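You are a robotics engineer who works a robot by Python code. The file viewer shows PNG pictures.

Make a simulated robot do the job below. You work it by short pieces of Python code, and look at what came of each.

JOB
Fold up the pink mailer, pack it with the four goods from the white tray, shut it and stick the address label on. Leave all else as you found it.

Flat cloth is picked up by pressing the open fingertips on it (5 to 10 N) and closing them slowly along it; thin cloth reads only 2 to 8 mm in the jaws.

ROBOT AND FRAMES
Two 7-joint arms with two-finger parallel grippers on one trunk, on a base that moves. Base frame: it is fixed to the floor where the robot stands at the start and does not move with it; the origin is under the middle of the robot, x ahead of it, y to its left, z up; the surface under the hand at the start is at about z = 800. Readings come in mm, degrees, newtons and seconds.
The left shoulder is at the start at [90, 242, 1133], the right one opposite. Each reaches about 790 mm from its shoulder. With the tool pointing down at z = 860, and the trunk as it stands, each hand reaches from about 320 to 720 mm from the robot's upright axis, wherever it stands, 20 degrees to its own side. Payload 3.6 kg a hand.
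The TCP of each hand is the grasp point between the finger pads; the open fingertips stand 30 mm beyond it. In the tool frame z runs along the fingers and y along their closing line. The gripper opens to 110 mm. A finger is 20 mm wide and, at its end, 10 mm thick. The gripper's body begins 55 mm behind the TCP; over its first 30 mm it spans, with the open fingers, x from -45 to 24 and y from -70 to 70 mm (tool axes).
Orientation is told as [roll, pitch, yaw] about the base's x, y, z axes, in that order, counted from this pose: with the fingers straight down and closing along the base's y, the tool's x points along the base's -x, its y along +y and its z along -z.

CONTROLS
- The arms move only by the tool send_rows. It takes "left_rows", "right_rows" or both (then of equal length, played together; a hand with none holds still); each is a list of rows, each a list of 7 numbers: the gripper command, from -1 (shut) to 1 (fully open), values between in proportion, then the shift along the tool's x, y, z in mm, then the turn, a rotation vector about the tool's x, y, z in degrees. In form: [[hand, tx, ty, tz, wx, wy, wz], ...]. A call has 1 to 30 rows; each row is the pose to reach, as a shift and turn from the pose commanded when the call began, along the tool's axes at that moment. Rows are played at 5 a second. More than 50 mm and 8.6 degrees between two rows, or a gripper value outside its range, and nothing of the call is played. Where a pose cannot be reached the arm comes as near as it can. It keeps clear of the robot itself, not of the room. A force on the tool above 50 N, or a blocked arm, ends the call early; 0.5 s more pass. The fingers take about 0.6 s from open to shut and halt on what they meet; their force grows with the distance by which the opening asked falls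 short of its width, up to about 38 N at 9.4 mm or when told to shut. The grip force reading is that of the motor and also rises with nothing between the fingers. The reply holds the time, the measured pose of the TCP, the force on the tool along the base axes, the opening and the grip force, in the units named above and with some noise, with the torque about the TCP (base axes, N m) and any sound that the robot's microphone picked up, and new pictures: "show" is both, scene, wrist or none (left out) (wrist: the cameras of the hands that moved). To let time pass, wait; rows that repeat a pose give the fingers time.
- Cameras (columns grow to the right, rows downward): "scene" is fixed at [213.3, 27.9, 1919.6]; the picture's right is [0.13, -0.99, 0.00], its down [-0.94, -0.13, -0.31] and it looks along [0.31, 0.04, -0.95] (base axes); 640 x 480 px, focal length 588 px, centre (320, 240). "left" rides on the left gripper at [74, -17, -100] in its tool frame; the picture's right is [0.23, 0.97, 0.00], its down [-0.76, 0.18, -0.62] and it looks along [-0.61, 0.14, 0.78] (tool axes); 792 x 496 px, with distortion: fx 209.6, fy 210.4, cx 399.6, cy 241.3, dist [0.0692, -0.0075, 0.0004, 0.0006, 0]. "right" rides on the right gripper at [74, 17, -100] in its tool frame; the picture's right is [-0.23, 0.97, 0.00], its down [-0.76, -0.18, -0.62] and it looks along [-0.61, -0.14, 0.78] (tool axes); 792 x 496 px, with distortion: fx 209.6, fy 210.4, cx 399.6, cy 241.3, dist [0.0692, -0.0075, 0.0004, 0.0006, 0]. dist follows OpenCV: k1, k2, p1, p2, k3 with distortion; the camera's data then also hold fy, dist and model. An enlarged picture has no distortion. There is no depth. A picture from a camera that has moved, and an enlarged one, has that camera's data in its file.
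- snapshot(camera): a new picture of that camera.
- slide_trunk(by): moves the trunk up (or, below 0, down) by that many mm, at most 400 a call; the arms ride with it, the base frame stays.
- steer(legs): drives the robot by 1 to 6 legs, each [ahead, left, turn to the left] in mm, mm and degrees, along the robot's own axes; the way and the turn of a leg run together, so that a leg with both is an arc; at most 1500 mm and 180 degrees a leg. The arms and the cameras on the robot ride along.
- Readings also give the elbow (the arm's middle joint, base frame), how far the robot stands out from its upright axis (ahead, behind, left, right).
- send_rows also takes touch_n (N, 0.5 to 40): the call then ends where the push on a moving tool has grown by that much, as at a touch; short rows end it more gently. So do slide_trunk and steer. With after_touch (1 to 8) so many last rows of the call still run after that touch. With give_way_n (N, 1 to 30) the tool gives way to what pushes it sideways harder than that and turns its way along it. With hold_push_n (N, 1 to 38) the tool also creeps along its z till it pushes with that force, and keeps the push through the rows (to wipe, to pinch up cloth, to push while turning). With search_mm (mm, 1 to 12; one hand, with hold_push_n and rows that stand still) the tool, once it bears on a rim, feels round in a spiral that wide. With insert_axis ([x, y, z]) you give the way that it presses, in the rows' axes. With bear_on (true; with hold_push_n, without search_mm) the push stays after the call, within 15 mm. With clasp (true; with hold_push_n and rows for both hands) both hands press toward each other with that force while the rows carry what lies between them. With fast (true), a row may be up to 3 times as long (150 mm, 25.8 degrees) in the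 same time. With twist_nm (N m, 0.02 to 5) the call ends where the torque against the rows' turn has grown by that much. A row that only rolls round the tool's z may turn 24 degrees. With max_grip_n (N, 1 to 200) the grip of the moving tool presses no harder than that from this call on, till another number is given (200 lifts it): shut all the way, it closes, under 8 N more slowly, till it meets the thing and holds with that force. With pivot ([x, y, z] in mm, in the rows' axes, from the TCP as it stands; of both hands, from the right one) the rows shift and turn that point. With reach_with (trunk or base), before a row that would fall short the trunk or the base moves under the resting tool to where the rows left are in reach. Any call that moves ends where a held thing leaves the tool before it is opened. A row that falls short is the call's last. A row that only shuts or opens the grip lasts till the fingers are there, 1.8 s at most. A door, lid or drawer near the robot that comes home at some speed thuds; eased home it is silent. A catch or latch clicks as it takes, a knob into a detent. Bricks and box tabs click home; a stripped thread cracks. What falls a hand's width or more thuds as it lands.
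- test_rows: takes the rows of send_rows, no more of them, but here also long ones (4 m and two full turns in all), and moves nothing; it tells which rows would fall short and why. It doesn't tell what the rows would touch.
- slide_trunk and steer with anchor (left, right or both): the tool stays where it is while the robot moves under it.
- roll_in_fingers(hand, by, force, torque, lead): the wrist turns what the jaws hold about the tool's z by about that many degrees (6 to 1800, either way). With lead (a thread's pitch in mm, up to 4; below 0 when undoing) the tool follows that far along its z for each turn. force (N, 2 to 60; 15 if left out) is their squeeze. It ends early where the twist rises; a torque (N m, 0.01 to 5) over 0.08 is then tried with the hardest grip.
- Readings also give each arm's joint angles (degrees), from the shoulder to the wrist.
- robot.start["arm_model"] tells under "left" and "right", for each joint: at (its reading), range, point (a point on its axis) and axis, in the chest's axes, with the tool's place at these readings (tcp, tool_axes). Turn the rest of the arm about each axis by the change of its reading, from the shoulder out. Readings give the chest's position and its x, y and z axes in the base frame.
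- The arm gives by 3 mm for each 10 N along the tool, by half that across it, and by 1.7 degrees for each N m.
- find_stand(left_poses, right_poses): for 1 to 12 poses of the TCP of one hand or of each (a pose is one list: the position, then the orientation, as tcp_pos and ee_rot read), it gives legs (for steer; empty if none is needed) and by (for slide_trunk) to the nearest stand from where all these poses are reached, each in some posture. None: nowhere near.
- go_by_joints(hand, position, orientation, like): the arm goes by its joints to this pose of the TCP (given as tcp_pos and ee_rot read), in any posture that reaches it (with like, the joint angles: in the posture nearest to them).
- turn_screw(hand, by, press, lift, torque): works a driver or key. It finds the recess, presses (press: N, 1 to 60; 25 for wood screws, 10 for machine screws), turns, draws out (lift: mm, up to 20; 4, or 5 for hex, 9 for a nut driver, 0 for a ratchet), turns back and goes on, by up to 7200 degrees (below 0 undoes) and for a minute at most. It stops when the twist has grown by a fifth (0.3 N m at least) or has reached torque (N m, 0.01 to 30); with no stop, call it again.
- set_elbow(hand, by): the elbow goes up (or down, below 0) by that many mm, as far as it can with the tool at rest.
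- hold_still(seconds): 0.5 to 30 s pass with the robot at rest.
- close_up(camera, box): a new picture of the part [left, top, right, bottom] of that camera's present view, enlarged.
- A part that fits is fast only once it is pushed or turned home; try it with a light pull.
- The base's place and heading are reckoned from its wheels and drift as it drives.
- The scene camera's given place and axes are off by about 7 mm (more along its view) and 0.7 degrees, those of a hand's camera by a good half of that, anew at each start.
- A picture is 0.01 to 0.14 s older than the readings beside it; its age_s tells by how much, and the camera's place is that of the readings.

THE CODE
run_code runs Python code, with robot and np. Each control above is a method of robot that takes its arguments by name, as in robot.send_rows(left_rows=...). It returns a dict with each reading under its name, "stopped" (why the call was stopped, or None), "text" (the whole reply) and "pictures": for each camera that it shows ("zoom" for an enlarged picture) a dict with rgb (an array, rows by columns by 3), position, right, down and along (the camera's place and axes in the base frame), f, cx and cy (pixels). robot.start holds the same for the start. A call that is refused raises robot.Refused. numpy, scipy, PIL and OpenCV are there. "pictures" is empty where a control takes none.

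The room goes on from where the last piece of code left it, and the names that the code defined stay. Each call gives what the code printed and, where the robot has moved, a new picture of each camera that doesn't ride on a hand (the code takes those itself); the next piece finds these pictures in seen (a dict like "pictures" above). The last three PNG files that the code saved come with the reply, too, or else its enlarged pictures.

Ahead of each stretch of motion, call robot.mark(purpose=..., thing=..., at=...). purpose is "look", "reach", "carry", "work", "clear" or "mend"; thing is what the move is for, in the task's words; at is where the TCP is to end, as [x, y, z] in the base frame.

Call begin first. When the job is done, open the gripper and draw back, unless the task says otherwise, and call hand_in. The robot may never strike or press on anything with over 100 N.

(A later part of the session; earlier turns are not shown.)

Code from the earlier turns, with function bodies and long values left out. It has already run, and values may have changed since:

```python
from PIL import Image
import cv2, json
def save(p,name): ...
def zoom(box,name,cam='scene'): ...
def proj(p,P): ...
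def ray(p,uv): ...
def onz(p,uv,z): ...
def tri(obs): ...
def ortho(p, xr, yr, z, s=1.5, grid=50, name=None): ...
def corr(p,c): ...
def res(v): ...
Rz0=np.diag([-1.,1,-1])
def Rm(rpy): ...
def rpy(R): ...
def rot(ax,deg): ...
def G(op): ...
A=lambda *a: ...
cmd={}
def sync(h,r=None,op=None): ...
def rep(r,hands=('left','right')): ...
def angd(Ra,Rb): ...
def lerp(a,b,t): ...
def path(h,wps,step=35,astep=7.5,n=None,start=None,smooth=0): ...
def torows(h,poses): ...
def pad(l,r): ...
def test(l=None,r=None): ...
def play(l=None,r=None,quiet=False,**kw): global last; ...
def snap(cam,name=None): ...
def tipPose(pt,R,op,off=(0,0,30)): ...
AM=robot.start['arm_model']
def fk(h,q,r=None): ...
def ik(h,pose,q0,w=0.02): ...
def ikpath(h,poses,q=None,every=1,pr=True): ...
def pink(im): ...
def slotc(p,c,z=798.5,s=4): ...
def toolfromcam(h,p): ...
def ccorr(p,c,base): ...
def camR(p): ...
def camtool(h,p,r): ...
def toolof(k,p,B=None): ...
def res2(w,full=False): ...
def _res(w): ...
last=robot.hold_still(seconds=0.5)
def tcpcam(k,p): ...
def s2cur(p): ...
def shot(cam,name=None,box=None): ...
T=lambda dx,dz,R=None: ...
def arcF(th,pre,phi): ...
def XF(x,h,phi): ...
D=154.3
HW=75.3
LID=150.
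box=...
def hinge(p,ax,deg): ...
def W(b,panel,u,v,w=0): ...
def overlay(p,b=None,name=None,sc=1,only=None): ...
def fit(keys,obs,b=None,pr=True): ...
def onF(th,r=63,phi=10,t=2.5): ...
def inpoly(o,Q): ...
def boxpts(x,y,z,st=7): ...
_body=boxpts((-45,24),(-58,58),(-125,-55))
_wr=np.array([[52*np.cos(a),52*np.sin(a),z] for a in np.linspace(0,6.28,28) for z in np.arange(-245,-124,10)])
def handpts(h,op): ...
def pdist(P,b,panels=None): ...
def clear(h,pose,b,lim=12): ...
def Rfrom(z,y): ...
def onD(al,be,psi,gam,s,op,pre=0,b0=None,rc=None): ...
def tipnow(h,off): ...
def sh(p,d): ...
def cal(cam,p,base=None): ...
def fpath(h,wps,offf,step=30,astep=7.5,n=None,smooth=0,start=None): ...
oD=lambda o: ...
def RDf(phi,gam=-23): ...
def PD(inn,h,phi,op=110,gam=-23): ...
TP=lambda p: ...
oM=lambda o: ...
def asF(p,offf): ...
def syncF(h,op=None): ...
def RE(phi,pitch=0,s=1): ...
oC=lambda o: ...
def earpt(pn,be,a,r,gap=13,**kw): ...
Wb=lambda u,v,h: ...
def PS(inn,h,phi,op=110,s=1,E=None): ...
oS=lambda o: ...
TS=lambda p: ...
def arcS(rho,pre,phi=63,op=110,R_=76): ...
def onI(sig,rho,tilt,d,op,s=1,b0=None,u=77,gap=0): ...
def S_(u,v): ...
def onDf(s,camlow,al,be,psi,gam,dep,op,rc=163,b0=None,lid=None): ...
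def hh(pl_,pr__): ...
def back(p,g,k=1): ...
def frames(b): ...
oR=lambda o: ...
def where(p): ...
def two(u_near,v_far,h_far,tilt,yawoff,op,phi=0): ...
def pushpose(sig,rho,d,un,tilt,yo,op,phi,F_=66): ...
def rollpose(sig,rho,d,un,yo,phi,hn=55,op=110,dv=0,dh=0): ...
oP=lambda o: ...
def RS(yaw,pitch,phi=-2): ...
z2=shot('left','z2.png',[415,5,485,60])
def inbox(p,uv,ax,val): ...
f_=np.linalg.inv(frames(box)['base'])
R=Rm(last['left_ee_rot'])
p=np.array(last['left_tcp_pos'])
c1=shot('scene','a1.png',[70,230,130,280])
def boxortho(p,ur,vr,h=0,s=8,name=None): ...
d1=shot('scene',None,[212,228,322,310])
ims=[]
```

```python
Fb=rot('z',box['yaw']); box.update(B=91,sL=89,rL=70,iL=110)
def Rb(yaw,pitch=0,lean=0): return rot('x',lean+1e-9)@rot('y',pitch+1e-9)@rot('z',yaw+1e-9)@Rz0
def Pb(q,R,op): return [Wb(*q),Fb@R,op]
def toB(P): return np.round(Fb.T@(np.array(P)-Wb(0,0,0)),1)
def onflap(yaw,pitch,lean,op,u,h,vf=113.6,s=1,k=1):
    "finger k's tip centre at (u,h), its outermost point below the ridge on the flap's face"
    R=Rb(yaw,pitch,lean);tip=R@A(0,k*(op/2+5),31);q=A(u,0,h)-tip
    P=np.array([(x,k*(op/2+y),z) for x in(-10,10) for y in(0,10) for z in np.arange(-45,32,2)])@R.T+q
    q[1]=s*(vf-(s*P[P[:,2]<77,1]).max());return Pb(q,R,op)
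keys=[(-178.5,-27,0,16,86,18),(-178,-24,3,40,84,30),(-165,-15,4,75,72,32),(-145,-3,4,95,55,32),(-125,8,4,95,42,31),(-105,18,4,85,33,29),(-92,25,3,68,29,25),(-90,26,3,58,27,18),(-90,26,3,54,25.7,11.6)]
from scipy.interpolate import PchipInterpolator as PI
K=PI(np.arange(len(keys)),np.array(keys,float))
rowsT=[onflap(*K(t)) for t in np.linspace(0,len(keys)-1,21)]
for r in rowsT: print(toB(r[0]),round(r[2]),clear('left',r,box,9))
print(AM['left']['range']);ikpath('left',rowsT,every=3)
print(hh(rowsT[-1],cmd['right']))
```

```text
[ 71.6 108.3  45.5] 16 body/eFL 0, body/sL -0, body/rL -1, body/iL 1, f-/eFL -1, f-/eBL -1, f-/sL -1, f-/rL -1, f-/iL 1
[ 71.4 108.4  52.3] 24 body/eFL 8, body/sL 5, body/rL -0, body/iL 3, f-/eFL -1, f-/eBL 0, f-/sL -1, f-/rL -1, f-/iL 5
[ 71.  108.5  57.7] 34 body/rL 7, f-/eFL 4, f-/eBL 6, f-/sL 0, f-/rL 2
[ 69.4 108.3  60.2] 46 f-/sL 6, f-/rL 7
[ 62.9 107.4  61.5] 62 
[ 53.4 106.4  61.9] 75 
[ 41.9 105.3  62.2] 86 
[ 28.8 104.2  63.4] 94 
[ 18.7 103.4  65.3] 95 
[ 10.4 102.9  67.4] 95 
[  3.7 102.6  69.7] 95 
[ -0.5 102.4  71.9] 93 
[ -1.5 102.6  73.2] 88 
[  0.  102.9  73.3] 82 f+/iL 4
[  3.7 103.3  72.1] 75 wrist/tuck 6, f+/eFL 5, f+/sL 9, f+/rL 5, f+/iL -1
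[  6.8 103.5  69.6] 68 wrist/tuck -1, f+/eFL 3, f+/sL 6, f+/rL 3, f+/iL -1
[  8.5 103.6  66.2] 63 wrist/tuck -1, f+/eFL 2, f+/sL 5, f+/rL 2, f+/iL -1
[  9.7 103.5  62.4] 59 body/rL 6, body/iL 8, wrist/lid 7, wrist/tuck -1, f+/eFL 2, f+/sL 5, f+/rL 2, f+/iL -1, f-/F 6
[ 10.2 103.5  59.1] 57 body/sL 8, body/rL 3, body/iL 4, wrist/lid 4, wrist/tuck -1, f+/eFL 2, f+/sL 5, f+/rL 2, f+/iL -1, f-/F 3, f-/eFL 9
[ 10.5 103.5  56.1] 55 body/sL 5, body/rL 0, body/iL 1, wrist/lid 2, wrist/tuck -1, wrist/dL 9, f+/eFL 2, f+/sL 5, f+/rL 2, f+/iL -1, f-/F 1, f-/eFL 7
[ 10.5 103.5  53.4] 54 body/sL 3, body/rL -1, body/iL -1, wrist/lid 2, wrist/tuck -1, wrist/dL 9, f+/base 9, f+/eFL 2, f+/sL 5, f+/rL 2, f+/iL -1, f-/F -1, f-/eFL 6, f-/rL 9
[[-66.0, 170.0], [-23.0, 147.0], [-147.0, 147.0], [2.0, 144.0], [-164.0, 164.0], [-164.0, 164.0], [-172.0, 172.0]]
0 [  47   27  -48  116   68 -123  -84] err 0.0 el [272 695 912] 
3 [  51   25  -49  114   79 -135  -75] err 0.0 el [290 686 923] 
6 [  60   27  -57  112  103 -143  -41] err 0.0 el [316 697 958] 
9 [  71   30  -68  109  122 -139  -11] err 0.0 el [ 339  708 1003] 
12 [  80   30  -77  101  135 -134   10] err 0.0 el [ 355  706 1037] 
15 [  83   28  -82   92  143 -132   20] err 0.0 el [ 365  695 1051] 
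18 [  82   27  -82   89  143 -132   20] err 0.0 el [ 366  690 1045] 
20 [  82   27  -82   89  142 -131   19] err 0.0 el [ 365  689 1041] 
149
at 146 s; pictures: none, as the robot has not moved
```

```python
print(_wr.min(0),_wr.max(0))
T=fk('left',np.array(last['left_joint angles']));print([np.round(np.linalg.norm(np.array(x)-T[0])) for x in T[2]])
def Rt(yaw,tilt=0,roll=0,pitch=0): return rot('y',pitch+1e-9)@rot('z',yaw+1e-9)@rot('x',-tilt+1e-9)@rot('y',-roll+1e-9)@Rz0
def onflap(R,op,u,h,vf=113.6,s=1,k=1):
    "finger k's tip centre at (u,h), its outermost point below the ridge on the flap's face"
    q=A(u,0,h)-R@A(0,k*(op/2+5),31)
    P=np.array([(x,k*(op/2+y),z) for x in(-10,10) for y in(0,10) for z in np.arange(-45,32,2)])@R.T+q
    q[1]+=s*(vf-(s*P[P[:,2]<77,1]).max());return Pb(q,R,op)
def feats(p):
    g=lambda o:toB(p[0]+p[1]@A(*o));o=p[2]/2
    print('tcp',g((0,0,0)),'rail end',g((-24,58,-55)),g((24,58,-55)),'far tip',g((10,o+10,31)),g((-10,o,31)),'far root',g((13,o+12,-45)))
    for x in(-10,10):
        a,b=g((x,-o,0)),g((x,-o,-40));print('  near pad at h=74',np.round(a+(b-a)*(74-a[2])/(b[2]-a[2]),1))
for yaw,t,r in((-72,21,2),(-72,21,-2),(-72,21,-8)):
    p=onflap(Rt(yaw,t,r),44,22,10);feats(p);print(clear('left',p,box,12))
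```

```text
[ -51.7  -51.9 -245. ] [  52.    51.9 -125. ]
[np.float64(491.0), np.float64(500.0), np.float64(439.0), np.float64(329.0), np.float64(245.0), np.float64(190.0), np.float64(135.0)]
tcp [ 8.3 88.7 48.6] rail end [85.6 90.6 79.9] [ 70.2 136.1  78.3] far tip [ 23.2 103.    7.9] [20.8 81.1 12.1] far root [ 49.1 117.3  78. ]
  near pad at h=74 [-2.  75.6 74. ]
  near pad at h=74 [-8.2 94.6 74. ]
body/sL 2, body/rL -0, body/iL 2, f+/table 11, f+/base 8, f+/eFL 3, f+/sL 6, f+/rL 0, f+/iL -1, f-/F -1
tcp [ 8.9 91.6 48.6] rail end [86.9 89.7 78.3] [ 72.6 135.5  79.9] far tip [ 23.5 108.    8.5] [20.5 86.  11.5] far root [ 51.1 117.3  78.8]
  near pad at h=74 [-0.9 77.3 74. ]
  near pad at h=74 [-7.1 96.2 74. ]
body/sL 3, body/rL -0, body/iL 1, wrist/tuck 10, f+/table 11, f+/base 8, f+/eFL 3, f+/sL 6, f+/rL -0, f+/iL -1, f-/F -1
tcp [ 9.8 94.1 48.3] rail end [88.5 86.6 75.3] [ 76.  132.5  81.5] far tip [ 23.9 113.6   9.5] [20.1 91.6 10.5] far root [ 53.8 115.3  79.4]
  near pad at h=74 [ 0.7 77.7 74. ]
  near pad at h=74 [-5.5 96.9 74. ]
body/sL 4, body/rL -1, body/iL -1, wrist/tuck 2, f+/table 10, f+/base 7, f+/eFL 3, f+/sL 6, f+/rL 1, f+/iL -1, f-/F -1
at 146 s; pictures: none, as the robot has not moved
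```

```python
keys=[(-178.5,-27,0,16,86,19),(-177,-24,3,42,84,30),(-163,-15,4,75,71,32),(-143,-4,4,92,53,32),(-123,5,4,90,40,31),(-104,14,4,76,30,29),(-92,20,3,58,25,25),(-90,21,3,48,22.5,18),(-90,21,3,46,21,13)]
K=PI(np.arange(len(keys)),np.array(keys,float))
def kk(t):
    y,p_,l,o,u,h=K(t);return onflap(Rb(y,p_,l),o,u,h)
ts=np.linspace(0,len(keys)-1,19);rowsT=[kk(t) for t in ts]
pv=cmd['left']
for r in rowsT: print(toB(r[0]),round(r[2]),'step %.0f %.1f'%(np.linalg.norm(r[0]-pv[0]),angd(r[1],pv[1])),clear('left',r,box,9));pv=r
ikpath('left',rowsT,every=6);feats(rowsT[-1]);print(toB(cmd['left'][0]))
```

```text
[ 71.6 121.3  46.5] 16 step 17 0.9 body/eFL 2, body/sL -1, body/rL -0, body/iL 2, f+/eFL 4, f+/eBL 4, f+/sL 7, f+/rL 1, f+/iL -1, f-/eFL 9, f-/eBL 9, f-/sL 4, f-/rL 6
[ 71.3 126.   53.4] 27 step 8 1.7 body/sL 6, body/rL 2, body/iL 3, f+/eFL 5, f+/eBL 4, f+/sL 7, f+/rL 3, f+/iL -1
[ 70.5 131.3  58.4] 39 step 7 2.1 body/rL 7, f+/eFL 5, f+/eBL 4, f+/sL 7, f+/rL 3, f+/iL -1
[ 66.8 137.5  60.5] 53 step 8 4.0 f+/eFL 6, f+/eBL 4, f+/sL 7, f+/rL 4, f+/iL -1
[ 56.8 143.2  61.4] 69 step 12 8.4 f+/eFL 7, f+/eBL 4, f+/sL 7, f+/rL 4, f+/iL -1
[ 44.7 145.6  61.6] 80 step 12 9.1 f+/eFL 5, f+/eBL 8, f+/sL 7, f+/rL 4, f+/iL -1
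[ 30.  145.3  62.4] 89 step 15 10.4 f+/eFL 4, f+/sL 7, f+/rL 4, f+/iL -1
[ 17.6 140.8  64. ] 92 step 13 10.3 f+/eFL 4, f+/sL 7, f+/rL 4, f+/iL -1
[  8.2 134.3  65.6] 91 step 12 9.8 f+/eFL 4, f+/sL 7, f+/rL 4, f+/iL -1
[  0.9 127.3  67.4] 90 step 10 9.6 f+/eFL 4, f+/sL 7, f+/rL 5, f+/iL -1
[ -3.  119.2  69.1] 85 step 9 9.9 f+/eFL 4, f+/sL 7, f+/rL 5, f+/iL -1
[ -3.3 111.8  69.8] 78 step 7 9.2 f+/eFL 4, f+/sL 7, f+/rL 4, f+/iL -1
[ -1.1 106.6  69.2] 70 step 6 7.5 f+/eFL 4, f+/sL 7, f+/rL 5, f+/iL -1
[  2.4 103.3  67.2] 61 step 5 6.1 f+/eFL 4, f+/sL 7, f+/rL 4, f+/iL -1
[  4.6 102.2  64. ] 55 step 4 2.3 f+/eFL 4, f+/sL 7, f+/rL 4, f+/iL -1
[  6.1 101.6  59.9] 50 step 4 1.1 f+/eFL 4, f+/sL 7, f+/rL 4, f+/iL -1, f-/F 5
[  6.5 101.5  56.6] 48 step 3 0.3 body/rL 6, body/iL 8, f+/eFL 4, f+/sL 7, f+/rL 4, f+/iL -1, f-/F 2
[  6.3 101.5  54. ] 46 step 3 0.0 body/rL 3, body/iL 6, f+/eFL 4, f+/sL 7, f+/rL 4, f+/iL -1, f-/F 1, f-/eFL 8
[  6.  101.5  51.9] 46 step 2 0.0 body/sL 7, body/rL 2, body/iL 4, f+/eFL 4, f+/sL 7, f+/rL 5, f+/iL -1, f-/F 0, f-/eFL 8
0 [  46   29  -47  117   68 -122  -86] err 0.0 el [268 705 914] 
6 [  60   35  -56  115  107 -140  -37] err 0.0 el [302 733 970] 
12 [  80   31  -78  101  134 -132   17] err 0.0 el [ 354  710 1038] 
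18 [  79   28  -79   94  136 -130   21] err 0.0 el [ 358  697 1033] 
tcp [  6.  101.5  51.9] rail end [79.8 75.9 81.2] [ 79.8 123.8  83.7] far tip [ 25.7 113.6  11.7] [16.3 93.4 14.3] far root [ 54.8 112.9  82. ]
  near pad at h=74 [-10.   90.3  74. ]
  near pad at h=74 [-10.4 110.3  74. ]
[ 70.8 118.8  29.7]
at 146 s; pictures: none, as the robot has not moved
```

```python
def kk(t):
    y,p_,l,o,u,h=K(t);return onflap(Rb(y,p_,l),o,u,h,113.6-3*min(1,t/.7,(8-t)/1.5))
wp=[kk(t) for t in np.linspace(0,8,41)]
rows=[[cmd['left'][0]+A(0,0,9),cmd['left'][1],7.8],wp[0]]+path('left',wp[1:],step=9,astep=7.5,start=wp[0])
print(len(rows))
robot.mark(purpose='mend',thing='left side wall of the mailer (front wall upright so the tabs can drop in)',at=list(rows[-1][0]))
play(l=rows+[rows[-1]])
z1=shot('right','z1.png',[300,140,400,230])
z2=shot('left','z2.png')
z3=shot('scene','z3.png',[60,160,220,310])
```

```text
20
left joints allow a turn about the tool's z of: [200.0, -210.0] | the left wrist leant on something, up to 11 N | stops so far: 2, the hardest at 65 N | stopped in row 21 (left hand): the force on the tool passed its limit at 55 N (the readings are from after the stop); the commanded pose is now the measured one
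t 151.1 stopped: stopped in row 21 (left hand): the force on the tool passed its limit at 55 N (the readings are from after the stop); the commanded pose is now the measured one
  left [453.5 460.1 866.6] [ -12.5   -3.1 -105.9] F [-4.8  5.6 -1.9] T [-0.38, 0.02, -0.54] op 70.5 gf 6.6 J [  76   32  -72  106  129 -131   13] el [ 348  713 1021]
  right [587.4 228.5 974. ] [  8.7  75.5 -81.8] F [ 5.1 -5.4  1.7] T [0.37, -0.28, 0.22] op 3.0 gf 36.4 J [ 66  40 -53  84 -69  70 -94] el [ 313  -91 1002]
at 151 s; hardest force stop 55 N; pictures: scene, z1.png, z2.png, z3.png
```

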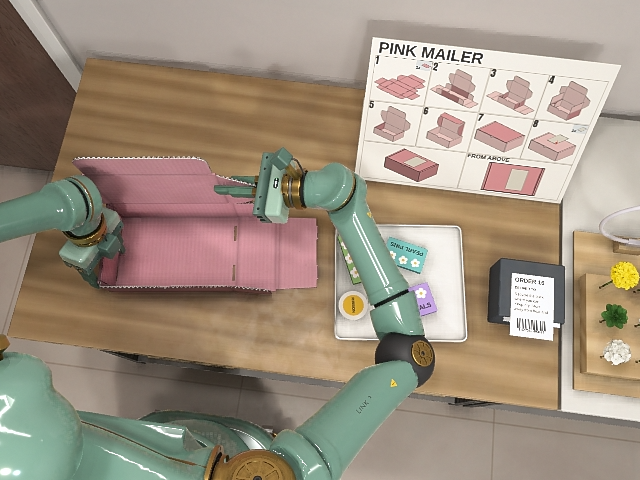

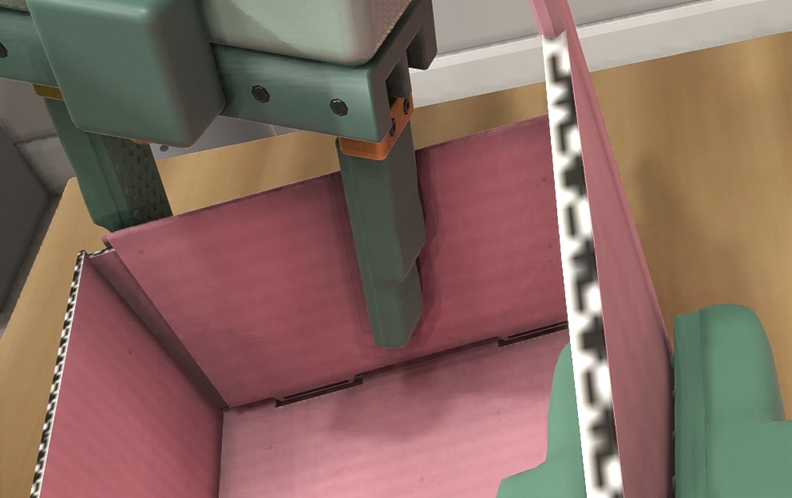

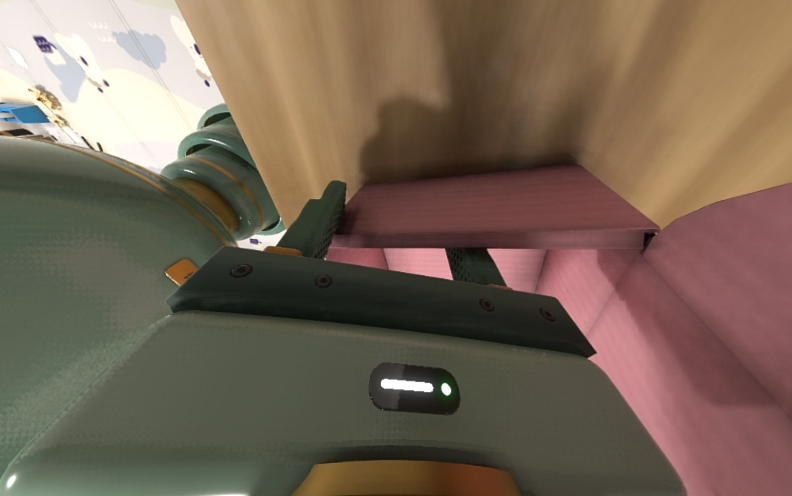

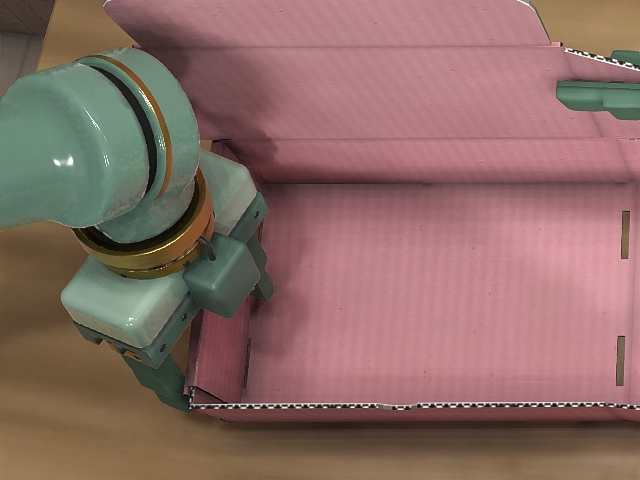

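```python
obs=[(z3,(625.5,211),'base',133.4,-114.6),(z3,(624.5,259),'base',102.4,-114.6),(z3,(621,336),'base',51.8,-114.6),(z3,(620,386),'base',20.8,-114.6),
(z3,(270,183),'base',(D-1.3,0),(D-1.3,100)),(z3,(620,182),'base',(D-1.3,0),(D-1.3,100)),
(z1,(275,407),'base',20.8,112.3),(z1,(362,385),'base',51.8,112.3),(z1,(499,346),'base',102.4,112.3),
(z1,(222,412),'base',(1.3,0),(1.3,100)),(z1,(219,495),'base',(1.3,0),(1.3,100)),
(z1,(84,256),'F',(-HW+1.3,0,1.3),(-HW+1.3,100,1.3)),(z1,(40,495),'F',(-HW+1.3,0,1.3),(-HW+1.3,100,1.3)),
(z3,(220,403),'F',(-HW+1.3,0,1.3),(-HW+1.3,100,1.3)),(z3,(620,403),'F',(-HW+1.3,0,1.3),(-HW+1.3,100,1.3)),
(z3,(240,139),'B',(D+HW-1.3,0,1.3),(D+HW-1.3,100,1.3)),(z3,(580,138),'B',(D+HW-1.3,0,1.3),(D+HW-1.3,100,1.3)),
(z3,(160,46),'lid',(D+HW+LID-1.3,0,1.3),(D+HW+LID-1.3,100,1.3)),(z3,(540,43),'lid',(D+HW+LID-1.3,0,1.3),(D+HW+LID-1.3,100,1.3))]
fit(['x','y','yaw','F','B','lid'],obs);Fb=rot('z',box['yaw'])
sync('left',op=70.5)
feats(cmd['left']);print(clear('left',cmd['left'],box,12))
print(np.round(Fb.T@cmd['left'][1],2))
g=lambda o:toB(cmd['left'][0]+cmd['left'][1]@A(*o))
for k in(1,-1):
    for z in(31,-10,-45): print(k,z,g((10,k*35,z)),g((-10,k*35,z)),g((10,k*45,z)))
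overlay(z1,name='z1.png');overlay(z3,name='z3.png');z2=shot('left','z2.png',[290,150,420,270])
```

```text
{'x': 423.3, 'y': 334.8, 'yaw': 8.9, 'F': 84.5, 'B': 87.1, 'lid': 5.3} max res 4.1
tcp [ 49.2 119.1  65.9] rail end [102.3  70.6 108.3] [122.4 114.1 105.7] far tip [ 86.5 110.5  25.4] [69.3 96.5 28.6] far root [106.2 109.1  98.9]
  near pad at h=74 [ 14.  124.8  74. ]
  near pad at h=74 [ 22.6 143.   74. ]
wrist/tuck 0, f+/eFL 8, f+/eBL 4, f+/sL 6, f+/rL 2, f+/iL -1, f-/eFL 4, f-/sL 0, f-/rL 2, f-/iL 10
[[ 0.4  0.9 -0.2]
 [ 0.9 -0.4  0. ]
 [-0.1 -0.2 -1. ]]
1 31 [ 77.5 114.8  27.6] [69.1 96.6 28.7] [ 86.3 110.6  25.4]
1 -10 [ 86.5 113.   67.5] [78.1 94.9 68.6] [ 95.3 108.8  65.4]
1 -45 [ 94.1 111.5 101.7] [ 85.7  93.4 102.7] [102.9 107.3  99.5]
-1 31 [ 15.8 144.2  42.7] [  7.4 126.1  43.8] [  7.  148.4  44.9]
-1 -10 [ 24.8 142.4  82.7] [ 16.4 124.3  83.8] [ 15.9 146.6  84.8]
-1 -45 [ 32.4 140.9 116.8] [ 24.  122.8 117.9] [ 23.6 145.1 119. ]
at 151 s; pictures: z1.png, z3.png, z2.png
```

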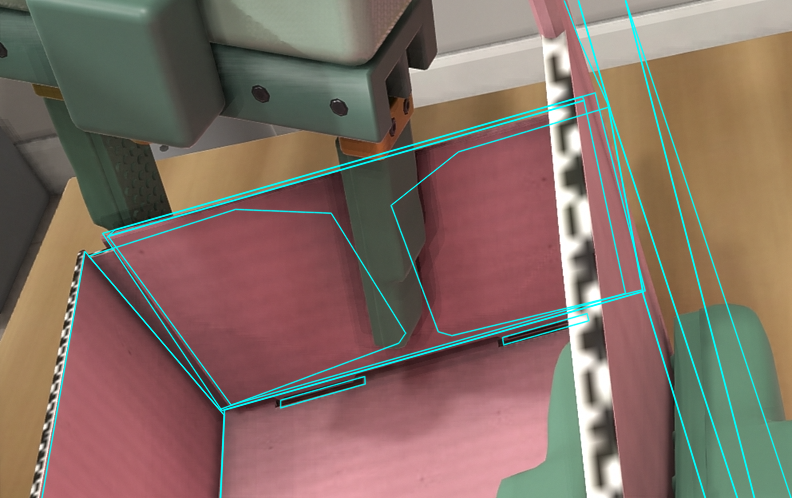

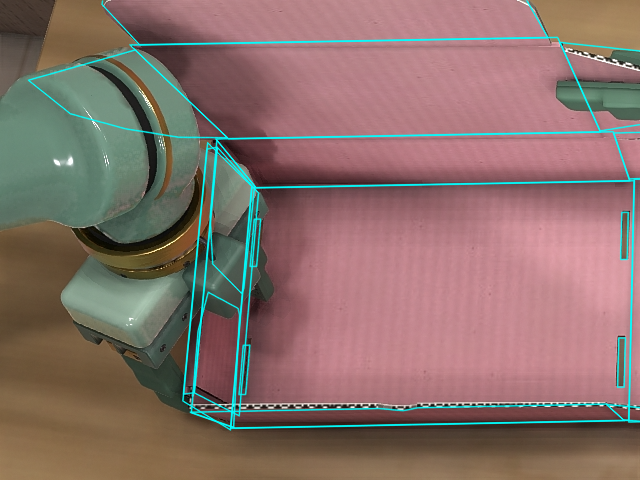

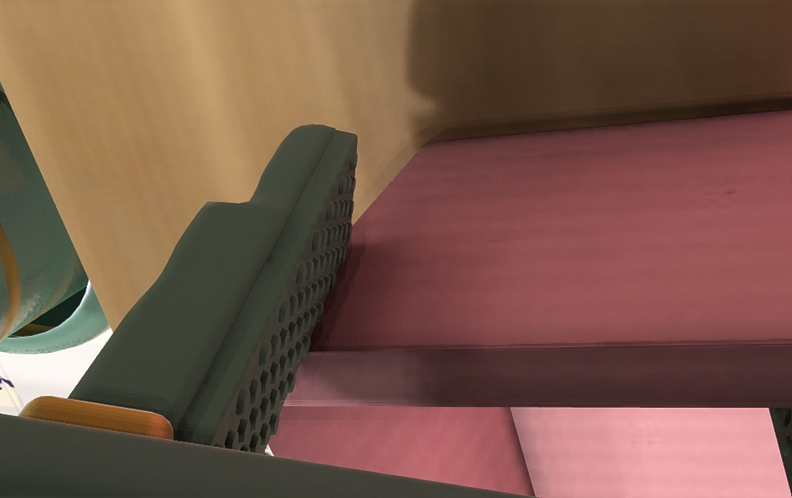

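```python
z1=shot('right','z1.png',[345,202,395,230])
z2=shot('right','z2.png',[230,0,470,200])
z3=shot('scene','z3.png',[55,140,175,240])
T=fk('left',np.array(last['left_joint angles']));print([toB(x) for x in T[2]])
print('tuck top',toB(W(box,'tuck',448,87)),'lid top',toB(W(box,'lid',379,110)))
```

```text
[array([-301.4,  222.5,  332.4]), array([-290.9,  289.7,  332.4]), array([-212.2,  327.4,  298.5]), array([-15.4, 389.3, 221.3]), array([ 30. , 304.2, 227.3]), array([ 68.7, 115.1, 260.5]), array([ 57.9, 117.3, 206.6])]
tuck top [149.1  87.  293.4] lid top [152.  110.  224.5]
at 151 s; pictures: z1.png, z2.png, z3.png
```

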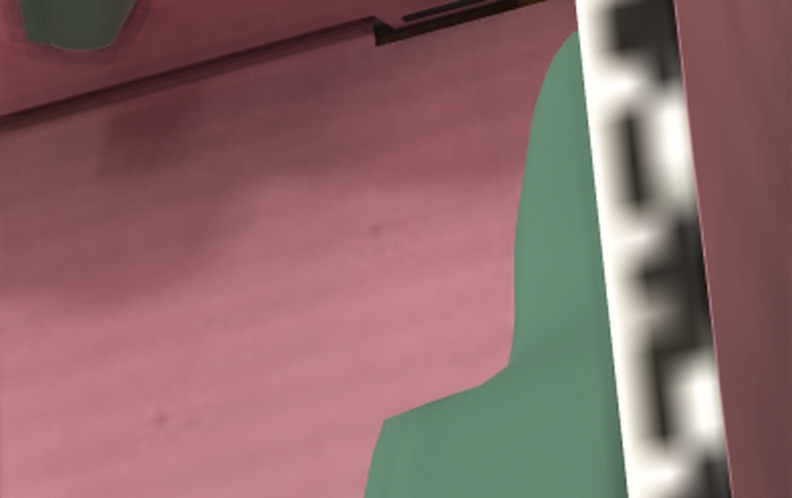

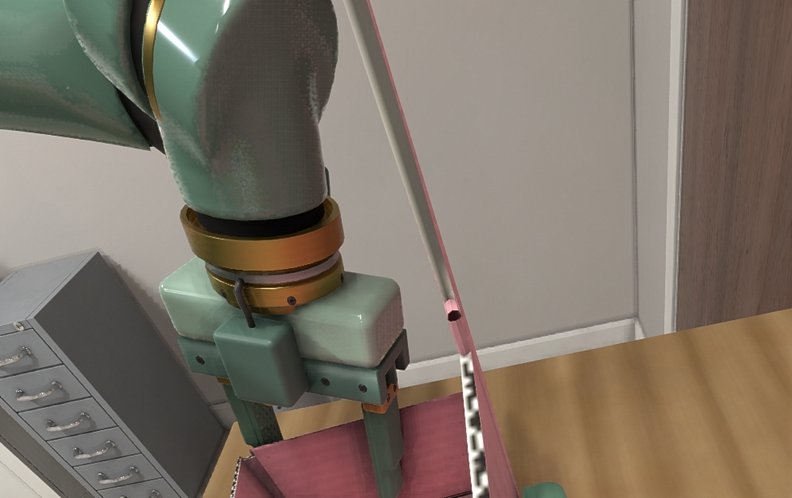

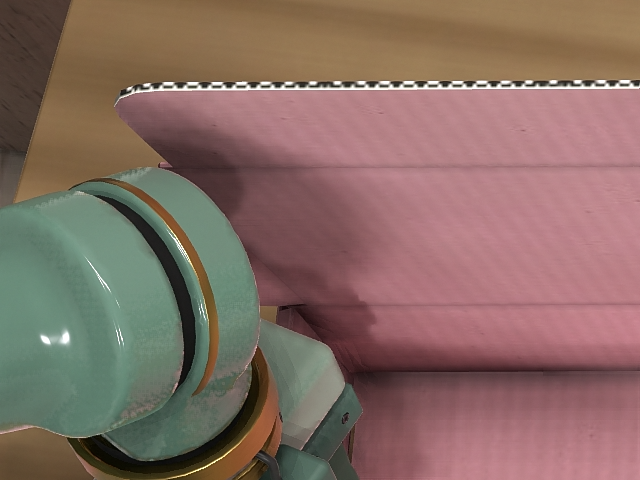

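```python
R0=Fb.T@cmd['left'][1];tip0=toB(cmd['left'][0]+cmd['left'][1]@A(0,40.25,31));print(tip0)
def nearpad(R,op,un,h,vf):
    "far finger on the flap, tip at height h; near pad crosses h=74 at u=un"
    p=onflap(R,op,50,h,vf);g=lambda o:Fb.T@(p[0]+p[1]@A(*o)-Wb(0,0,0));a,b=g((0,-op/2,0)),g((0,-op/2,-40))
    u=(a+(b-a)*(74-a[2])/(b[2]-a[2]))[0];return sh(p,Fb@A(un-u,0,0))
wp=[onflap(R0,90,tip0[0],tip0[2],112),onflap(Rb(-112,12,2),110,tip0[0],27,111),onflap(Rb(-101,12,3),110,tip0[0],27,111),onflap(Rb(-90,13,3),110,tip0[0]-1,27,111),
 nearpad(Rb(-90,14,3),92,-6,26,111.5),nearpad(Rb(-90,17,3),70,-5,23,112),nearpad(Rb(-90,20,3),50,-4.5,19,112.5),nearpad(Rb(-90,21,3),40,-4,16,113)]
rows=[]
st=cmd['left']
for w,n in zip(wp,(1,1,2,2,2,2,2,1)): rows+=path('left',[w],n=n,start=st);st=w
pv=cmd['left']
for r in rows: print(toB(r[0]),round(r[2]),'step %.0f %.1f'%(np.linalg.norm(r[0]-pv[0]),angd(r[1],pv[1])),clear('left',r,box,9));pv=r
feats(rows[-1])
```

```text
[ 77.9 103.5  27. ]
[ 40.6 120.5  68. ] 90 step 9 0.0 wrist/tuck 8, f+/eBL 7, f+/sL 9, f+/rL 5, f+/iL -1, f-/sL 6
[ 29.9 120.9  69.6] 110 step 11 3.4 f+/eBL 8, f+/rL 6, f+/iL -0
[ 28.3 115.2  69.9] 110 step 6 5.6 f+/eFL 9, f+/eBL 8, f+/rL 6, f+/iL -0
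[ 26.7 109.5  70.1] 110 step 6 5.6 f+/eFL 8, f+/eBL 8, f+/rL 7, f+/iL -0
[ 26.1 104.1  70.4] 110 step 5 5.5 f+/eFL 7, f+/eBL 7, f+/rL 7, f+/iL -0
[25.4 98.7 70.6] 110 step 5 5.5 f+/eFL 7, f+/eBL 7, f+/rL 6, f+/iL -0
[32.7 98.9 69.5] 101 step 7 0.5 wrist/tuck 9, f+/eFL 8, f+/eBL 6, f+/rL 6, f+/iL -1, f-/F 8
[40.  99.2 68.4] 92 step 7 0.5 wrist/tuck -1, f+/eBL 6, f+/rL 6, f+/iL -1, f-/F -1, f-/eFL 8, f-/iL 8
[34.3 99.5 66.3] 81 step 6 1.5 wrist/tuck -0, f+/eFL 6, f+/eBL 7, f+/sL 9, f+/rL 6, f+/iL -1, f-/F -1, f-/eFL 8, f-/iL 8
[28.6 99.8 64.3] 70 step 6 1.5 wrist/tuck -0, f+/eFL 6, f+/sL 9, f+/rL 6, f+/iL -1, f-/F -1, f-/eFL 8, f-/rL 9, f-/iL 7
[ 22.5 100.1  61.3] 60 step 7 1.5 wrist/tuck 0, f+/eFL 5, f+/sL 8, f+/rL 5, f+/iL -1, f-/F -1, f-/eFL 8, f-/rL 8, f-/iL 6
[ 16.4 100.4  58.3] 50 step 7 1.5 body/rL 9, wrist/tuck 1, f+/eFL 5, f+/sL 8, f+/rL 5, f+/iL -1, f-/F -1, f-/eFL 8, f-/rL 8, f-/iL 6
[  9.7 100.9  53.8] 40 step 8 1.0 body/sL 9, body/rL 3, body/iL 6, wrist/tuck 4, f+/eFL 4, f+/sL 8, f+/rL 5, f+/iL -1, f-/F -1, f-/eFL 7, f-/rL 7, f-/iL 6
tcp [  9.7 100.9  53.8] rail end [83.5 75.4 83.1] [ 83.5 123.3  85.6] far tip [ 26.6 113.   14.7] [17.2 92.8 17.3] far root [ 55.7 112.3  85. ]
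  near pad at h=74 [-3.8 89.9 74. ]
  near pad at h=74 [ -4.2 109.9  74. ]
at 151 s; pictures: none, as the robot has not moved
```

```python
wp[3]=onflap(Rb(-90,11,3),110,tip0[0]-1,27,111);wp[4]=nearpad(Rb(-90,10,3),91,-6,26,111.5);wp[5]=nearpad(Rb(-90,14,3),70,-5,23,112);wp[6]=nearpad(Rb(-90,19,3),50,-4.5,19,112.5)
rows=[];st=cmd['left']
for w,n in zip(wp,(1,1,2,2,2,2,2,1)): rows+=path('left',[w],n=n,start=st);st=w
robot.mark(purpose='mend',thing='left side wall of the mailer (front wall upright so the tabs can drop in)',at=list(rows[-1][0]))
sync('right',op=0)
play(l=rows,touch_n=14)
z1=shot('right','z1.png',[300,140,400,230])
z2=shot('left','z2.png')
z3=shot('scene','z3.png',[60,160,220,310])
```

```text
left joints allow a turn about the tool's z of: [230.0, -180.0] | stops so far: 2, the hardest at 65 N
t 155.2 stopped: None
  left [421.9 433.5 855.9] [-21.2   4.7 -77.5] F [ 2.  -1.2  2.6] T [0.01, -0.1, -0.07] op 40.0 gf 0.3 J [  80   29  -80  104  134 -122   41] el [ 361  699 1033]
  right [585.  230.5 974.8] [  5.6  75.5 -84.6] F [-0.2  3.3  5.7] T [-0.14, 0.1, 0.13] op 2.7 gf 34.3 J [ 66  40 -53  84 -69  70 -93] el [ 312  -89 1006]
at 155 s; pictures: scene, z1.png, z2.png, z3.png
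```

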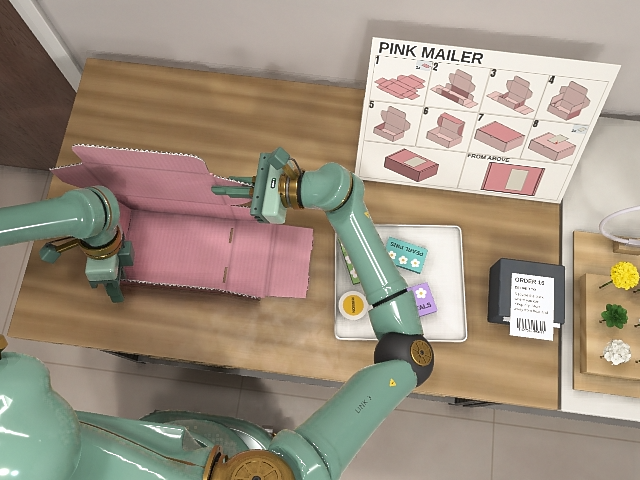

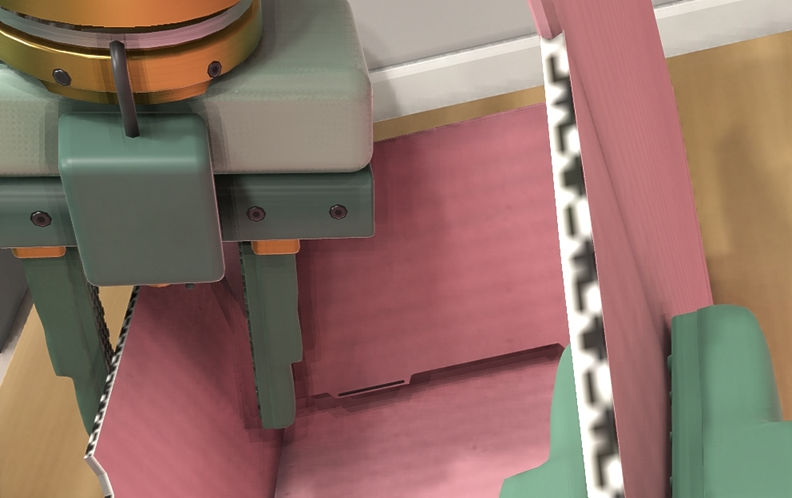

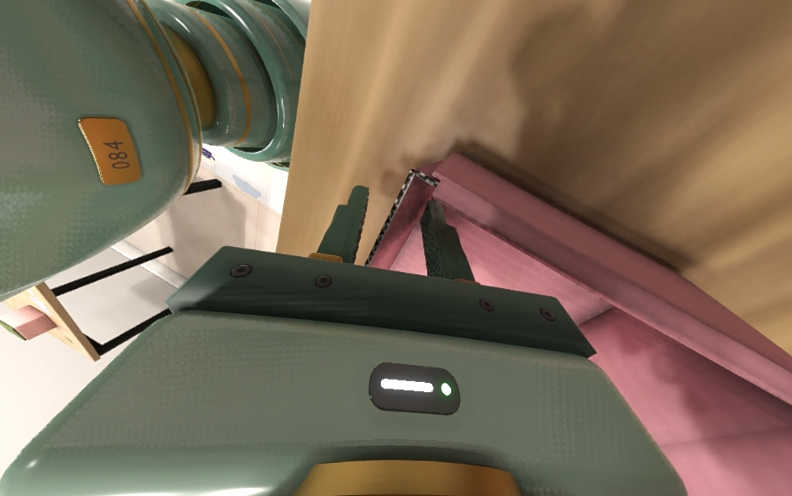

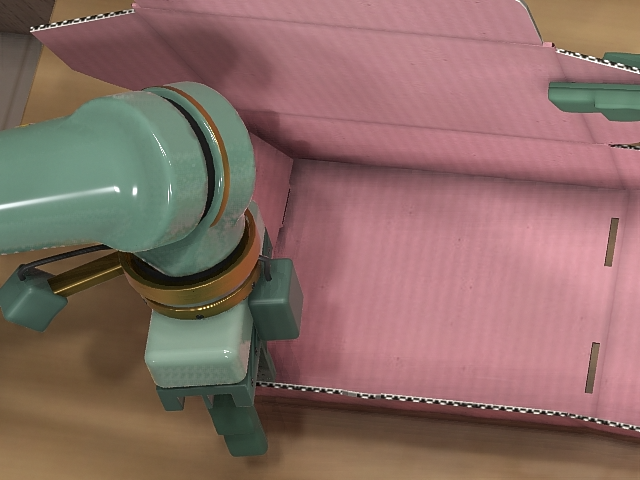

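```python
y1=shot('left','y1.png',[380,130,500,230])
y2=shot('right','y2.png',[315,185,385,230])
obs=[(z3,(615,218),'base',133.4,-114.6),(z3,(608.5,266),'base',102.4,-114.6),(z3,(595.5,343),'base',51.8,-114.6),(z3,(589.5,393),'base',20.8,-114.6),
(z3,(300,158),'base',(D-1.3,0),(D-1.3,100)),(z3,(620,187),'base',(D-1.3,0),(D-1.3,100)),
(z1,(284,440),'base',(1.3,0),(1.3,100)),(z1,(275,495),'base',(1.3,0),(1.3,100)),
(z1,(139,290),'F',(-HW+1.3,0,1.3),(-HW+1.3,100,1.3)),(z1,(96,450),'F',(-HW+1.3,0,1.3),(-HW+1.3,100,1.3)),
(z3,(270,381),'F',(-HW+1.3,0,1.3),(-HW+1.3,100,1.3)),(z3,(630,424),'F',(-HW+1.3,0,1.3),(-HW+1.3,100,1.3)),
(z3,(250,110),'B',(D+HW-1.3,0,1.3),(D+HW-1.3,100,1.3)),(z3,(580,142),'B',(D+HW-1.3,0,1.3),(D+HW-1.3,100,1.3)),
(z3,(160,9),'lid',(D+HW+LID-1.3,0,1.3),(D+HW+LID-1.3,100,1.3)),(z3,(530,42),'lid',(D+HW+LID-1.3,0,1.3),(D+HW+LID-1.3,100,1.3))]
fit(['x','y','yaw','F','B','lid'],obs);Fb=rot('z',box['yaw']);sync('left',op=40);feats(cmd['left'])
print('flap edge',tri([(z1,(565,349)),(z3,(293,160))]))
for uv in[(338,398),(408,386),(300,400)]: print(inbox(z1,uv,2,0),inbox(z1,uv,2,3),inbox(z1,uv,2,6))
overlay(z2,name='z2.png');
```

```text
{'x': 429.9, 'y': 356.7, 'yaw': 2.3, 'F': 81.9, 'B': 87.7, 'lid': 3.6} max res 3.5
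tcp [-4.9 77.1 55.2] rail end [72.6 64.2 83.4] [ 64.1 111.3  87.4] far tip [ 9.2 93.1 16.4] [ 3.6 71.5 18.4] far root [38.6 95.6 86.5]
  near pad at h=74 [-16.5  63.3  74. ]
  near pad at h=74 [-20.6  82.9  74. ]
flap edge (array([548.6, 425.2, 846.3]), array([18.5, 18.5]))
[17.1 96.7  0. ] [18.6 93.3  3. ] [20.2 89.9  6. ]
[42.9 95.1  0. ] [44.2 91.7  3. ] [45.5 88.3  6. ]
[ 2.6 99.9  0. ] [ 4.4 96.5  3. ] [ 6.1 93.   6. ]
at 155 s; pictures: y1.png, y2.png, z2.png
```

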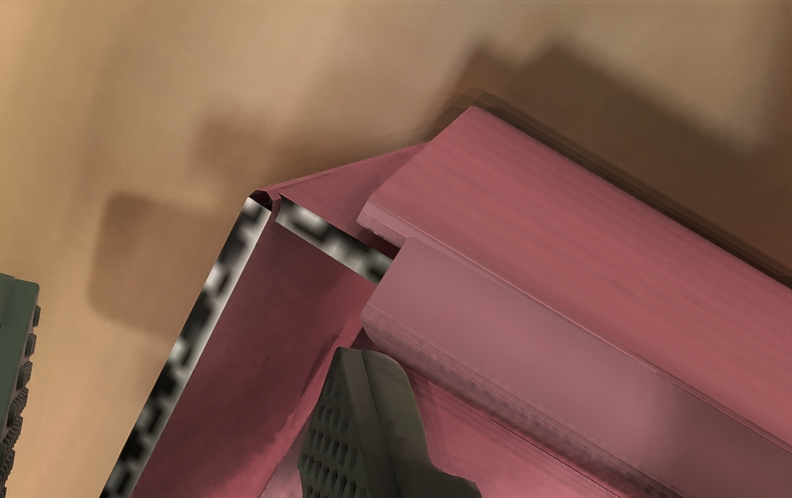

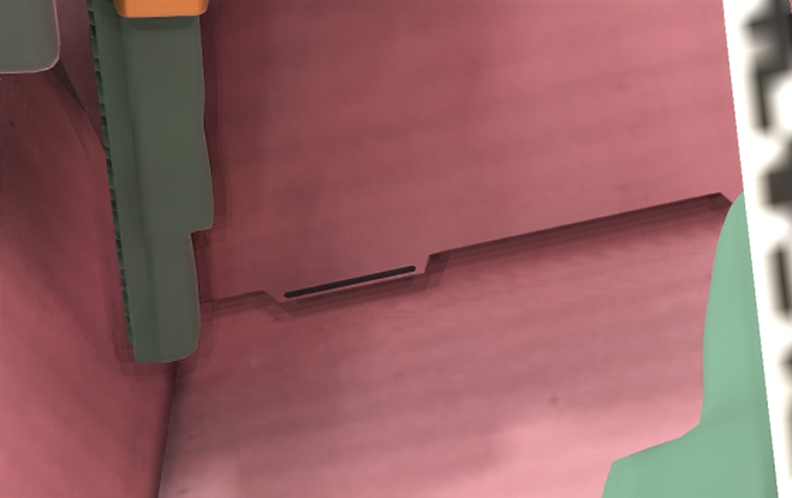

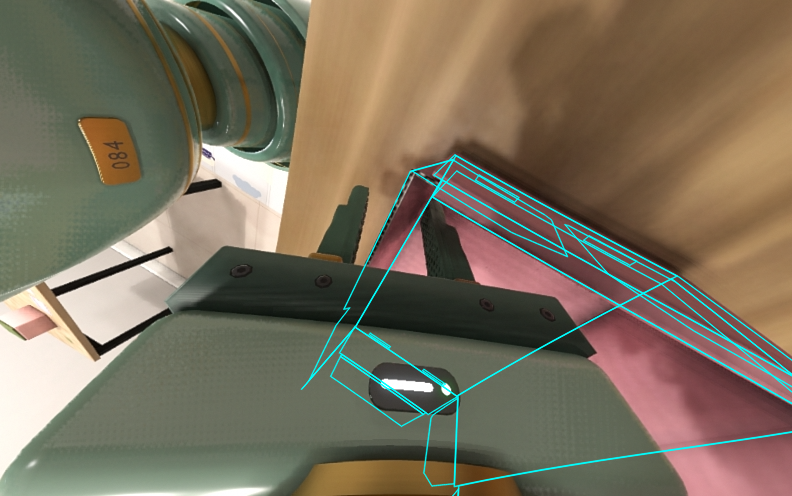

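```python
print('wall foot',inbox(y1,(473,107),2,-1.35),'wall top',inbox(y1,(358,216),2,75.1),'front top',inbox(y1,(250,197),2,73.2),'ridge',inbox(y1,(408,237),0,3),inbox(y1,(361,314),0,3))
def farpad(R,op,uf,h,vf):
    p=onflap(R,op,50,h,vf);u=min((Fb.T@(p[0]+p[1]@A(x,op/2,31)-Wb(0,0,0)))[0] for x in(-10,10));return sh(p,Fb@A(uf-u,0,0))
wp=[farpad(Rb(-85,21,3),40,0,17,101),farpad(Rb(-90,21,3),40,0,17,108),farpad(Rb(-90,21,3),40,0,17,113.5),farpad(Rb(-90,21,3),25,.5,17,113.5)]
for r in wp: print(toB(r[0]),clear('left',r,box,6))
feats(wp[-1])
```

```text
wall foot [ -2.  122.   -1.3] wall top [ -2.  121.2  75.1] front top [-11.  117.6  73.2] ridge [  3.  126.6  93.8] [  3.  121.7  96.5]
[-6.7 86.4 54.7] body/rL 6, f+/F 3, f-/F 6
[-7.6 95.9 54.8] body/rL 5, f+/F 3, f+/iL 3
[ -7.6 101.4  54.8] body/rL 4, f+/F 3, f+/eFL 4, f+/rL 4, f+/iL -1
[ -0.1 101.6  52.2] body/rL 2, body/iL 4, f+/F 3, f+/eFL 4, f+/rL 4, f+/iL -1, f-/F -1
tcp [ -0.1 101.6  52.2] rail end [73.8 76.  81.4] [ 73.8 123.9  83.9] far tip [  9.8 113.5  15.7] [ 0.5 93.3 18.3] far root [ 38.9 112.8  86. ]
  near pad at h=74 [-4.8 90.4 74. ]
  near pad at h=74 [ -5.3 110.4  74. ]
at 155 s; pictures: none, as the robot has not moved
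```

```python
wp=[farpad(Rb(-85,21,3),40,0,19,101),farpad(Rb(-90,21,3),40,0,19,108),farpad(Rb(-90,21,3),40,0,19,113.5),farpad(Rb(-90,21,3),32,.2,19,113.5),farpad(Rb(-90,21,3),24,.5,18.5,113.5)]
play(l=wp+[wp[-1]]*2,touch_n=22)
z1=shot('right','z1.png',[300,140,400,230])
y1=shot('left','y1.png',[350,130,500,270])
y2=shot('right','y2.png',[325,190,375,220])
```

```text
left joints allow a turn about the tool's z of: [220.0, -190.0] | stops so far: 2, the hardest at 65 N
t 157.1 stopped: None
  left [424.6 457.8 854. ] [-21.3   2.7 -88.1] F [ 0.2 -1.8  2. ] T [-0.1, -0.16, -0.06] op 24.6 gf 1.7 J [  79   32  -80  105  135 -126   30] el [ 354  714 1035]
  right [585.  233.5 973.5] [  3.1  76.  -87.2] F [-3.7  3.7  3.4] T [0.21, 0.38, 0.05] op 2.7 gf 34.6 J [ 66  40 -53  84 -69  70 -93] el [ 310  -89 1002]
   left_mean force [1.24, -1.92, 1.61]
   right_mean force [-2.6, 3.09, 3.18]
at 157 s; pictures: scene, z1.png, y1.png, y2.png
```

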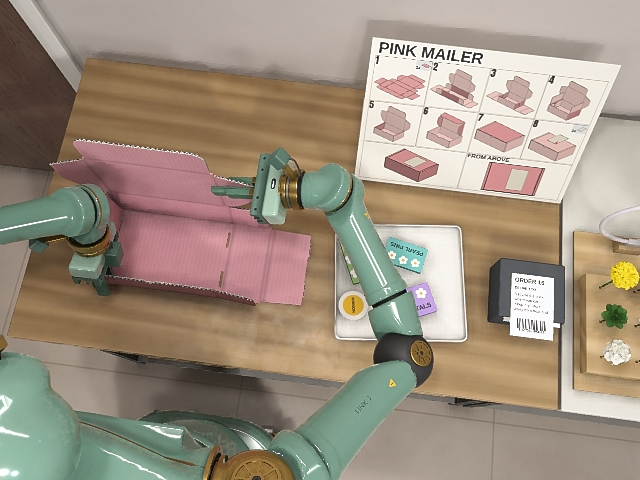

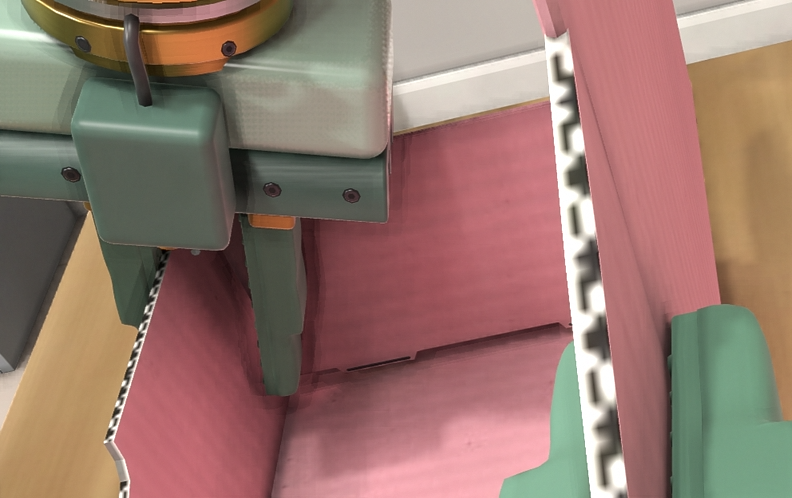

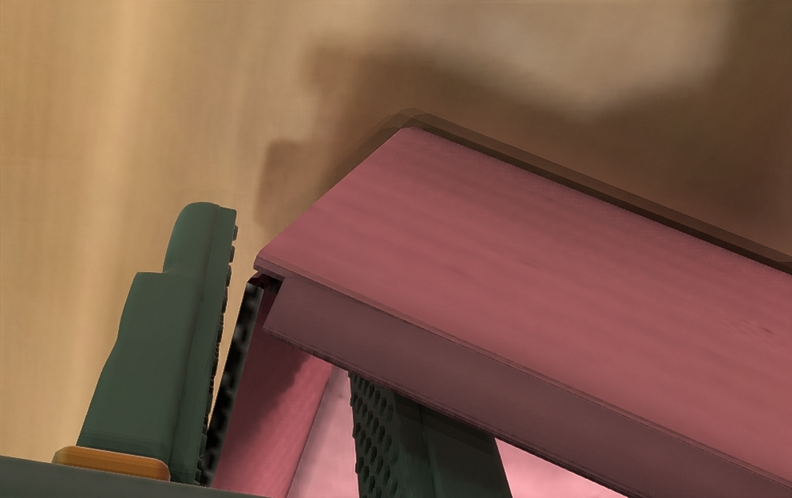

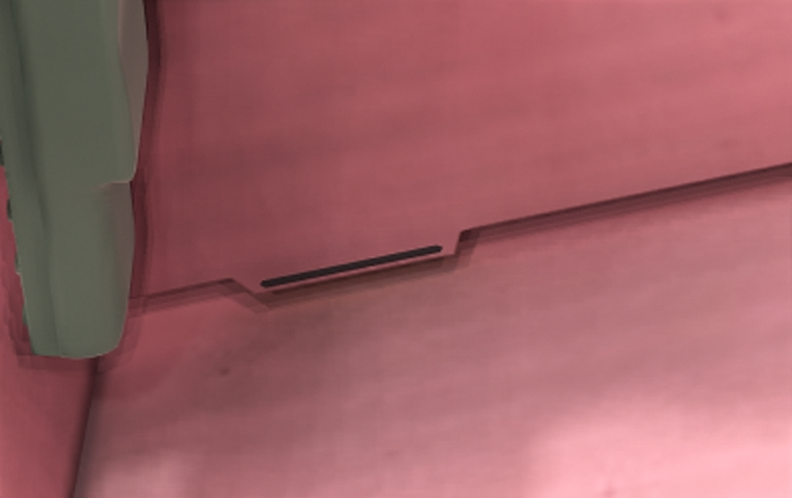

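```python
z3=shot('scene','z3.png',[90,170,250,310])
def showfit(): 
    global Fb
    Fb=rot('z',box['yaw']);feats([np.array(last['left_tcp_pos']),Rm(last['left_ee_rot']),last['left_opening']]);feats(cmd['left'])
y3=shot('right','y3.png',[290,160,400,290])
overlay(z3,name='z3o.png',only=['base']);
```

```text
at 157 s; pictures: z3.png, y3.png, z3o.png
```

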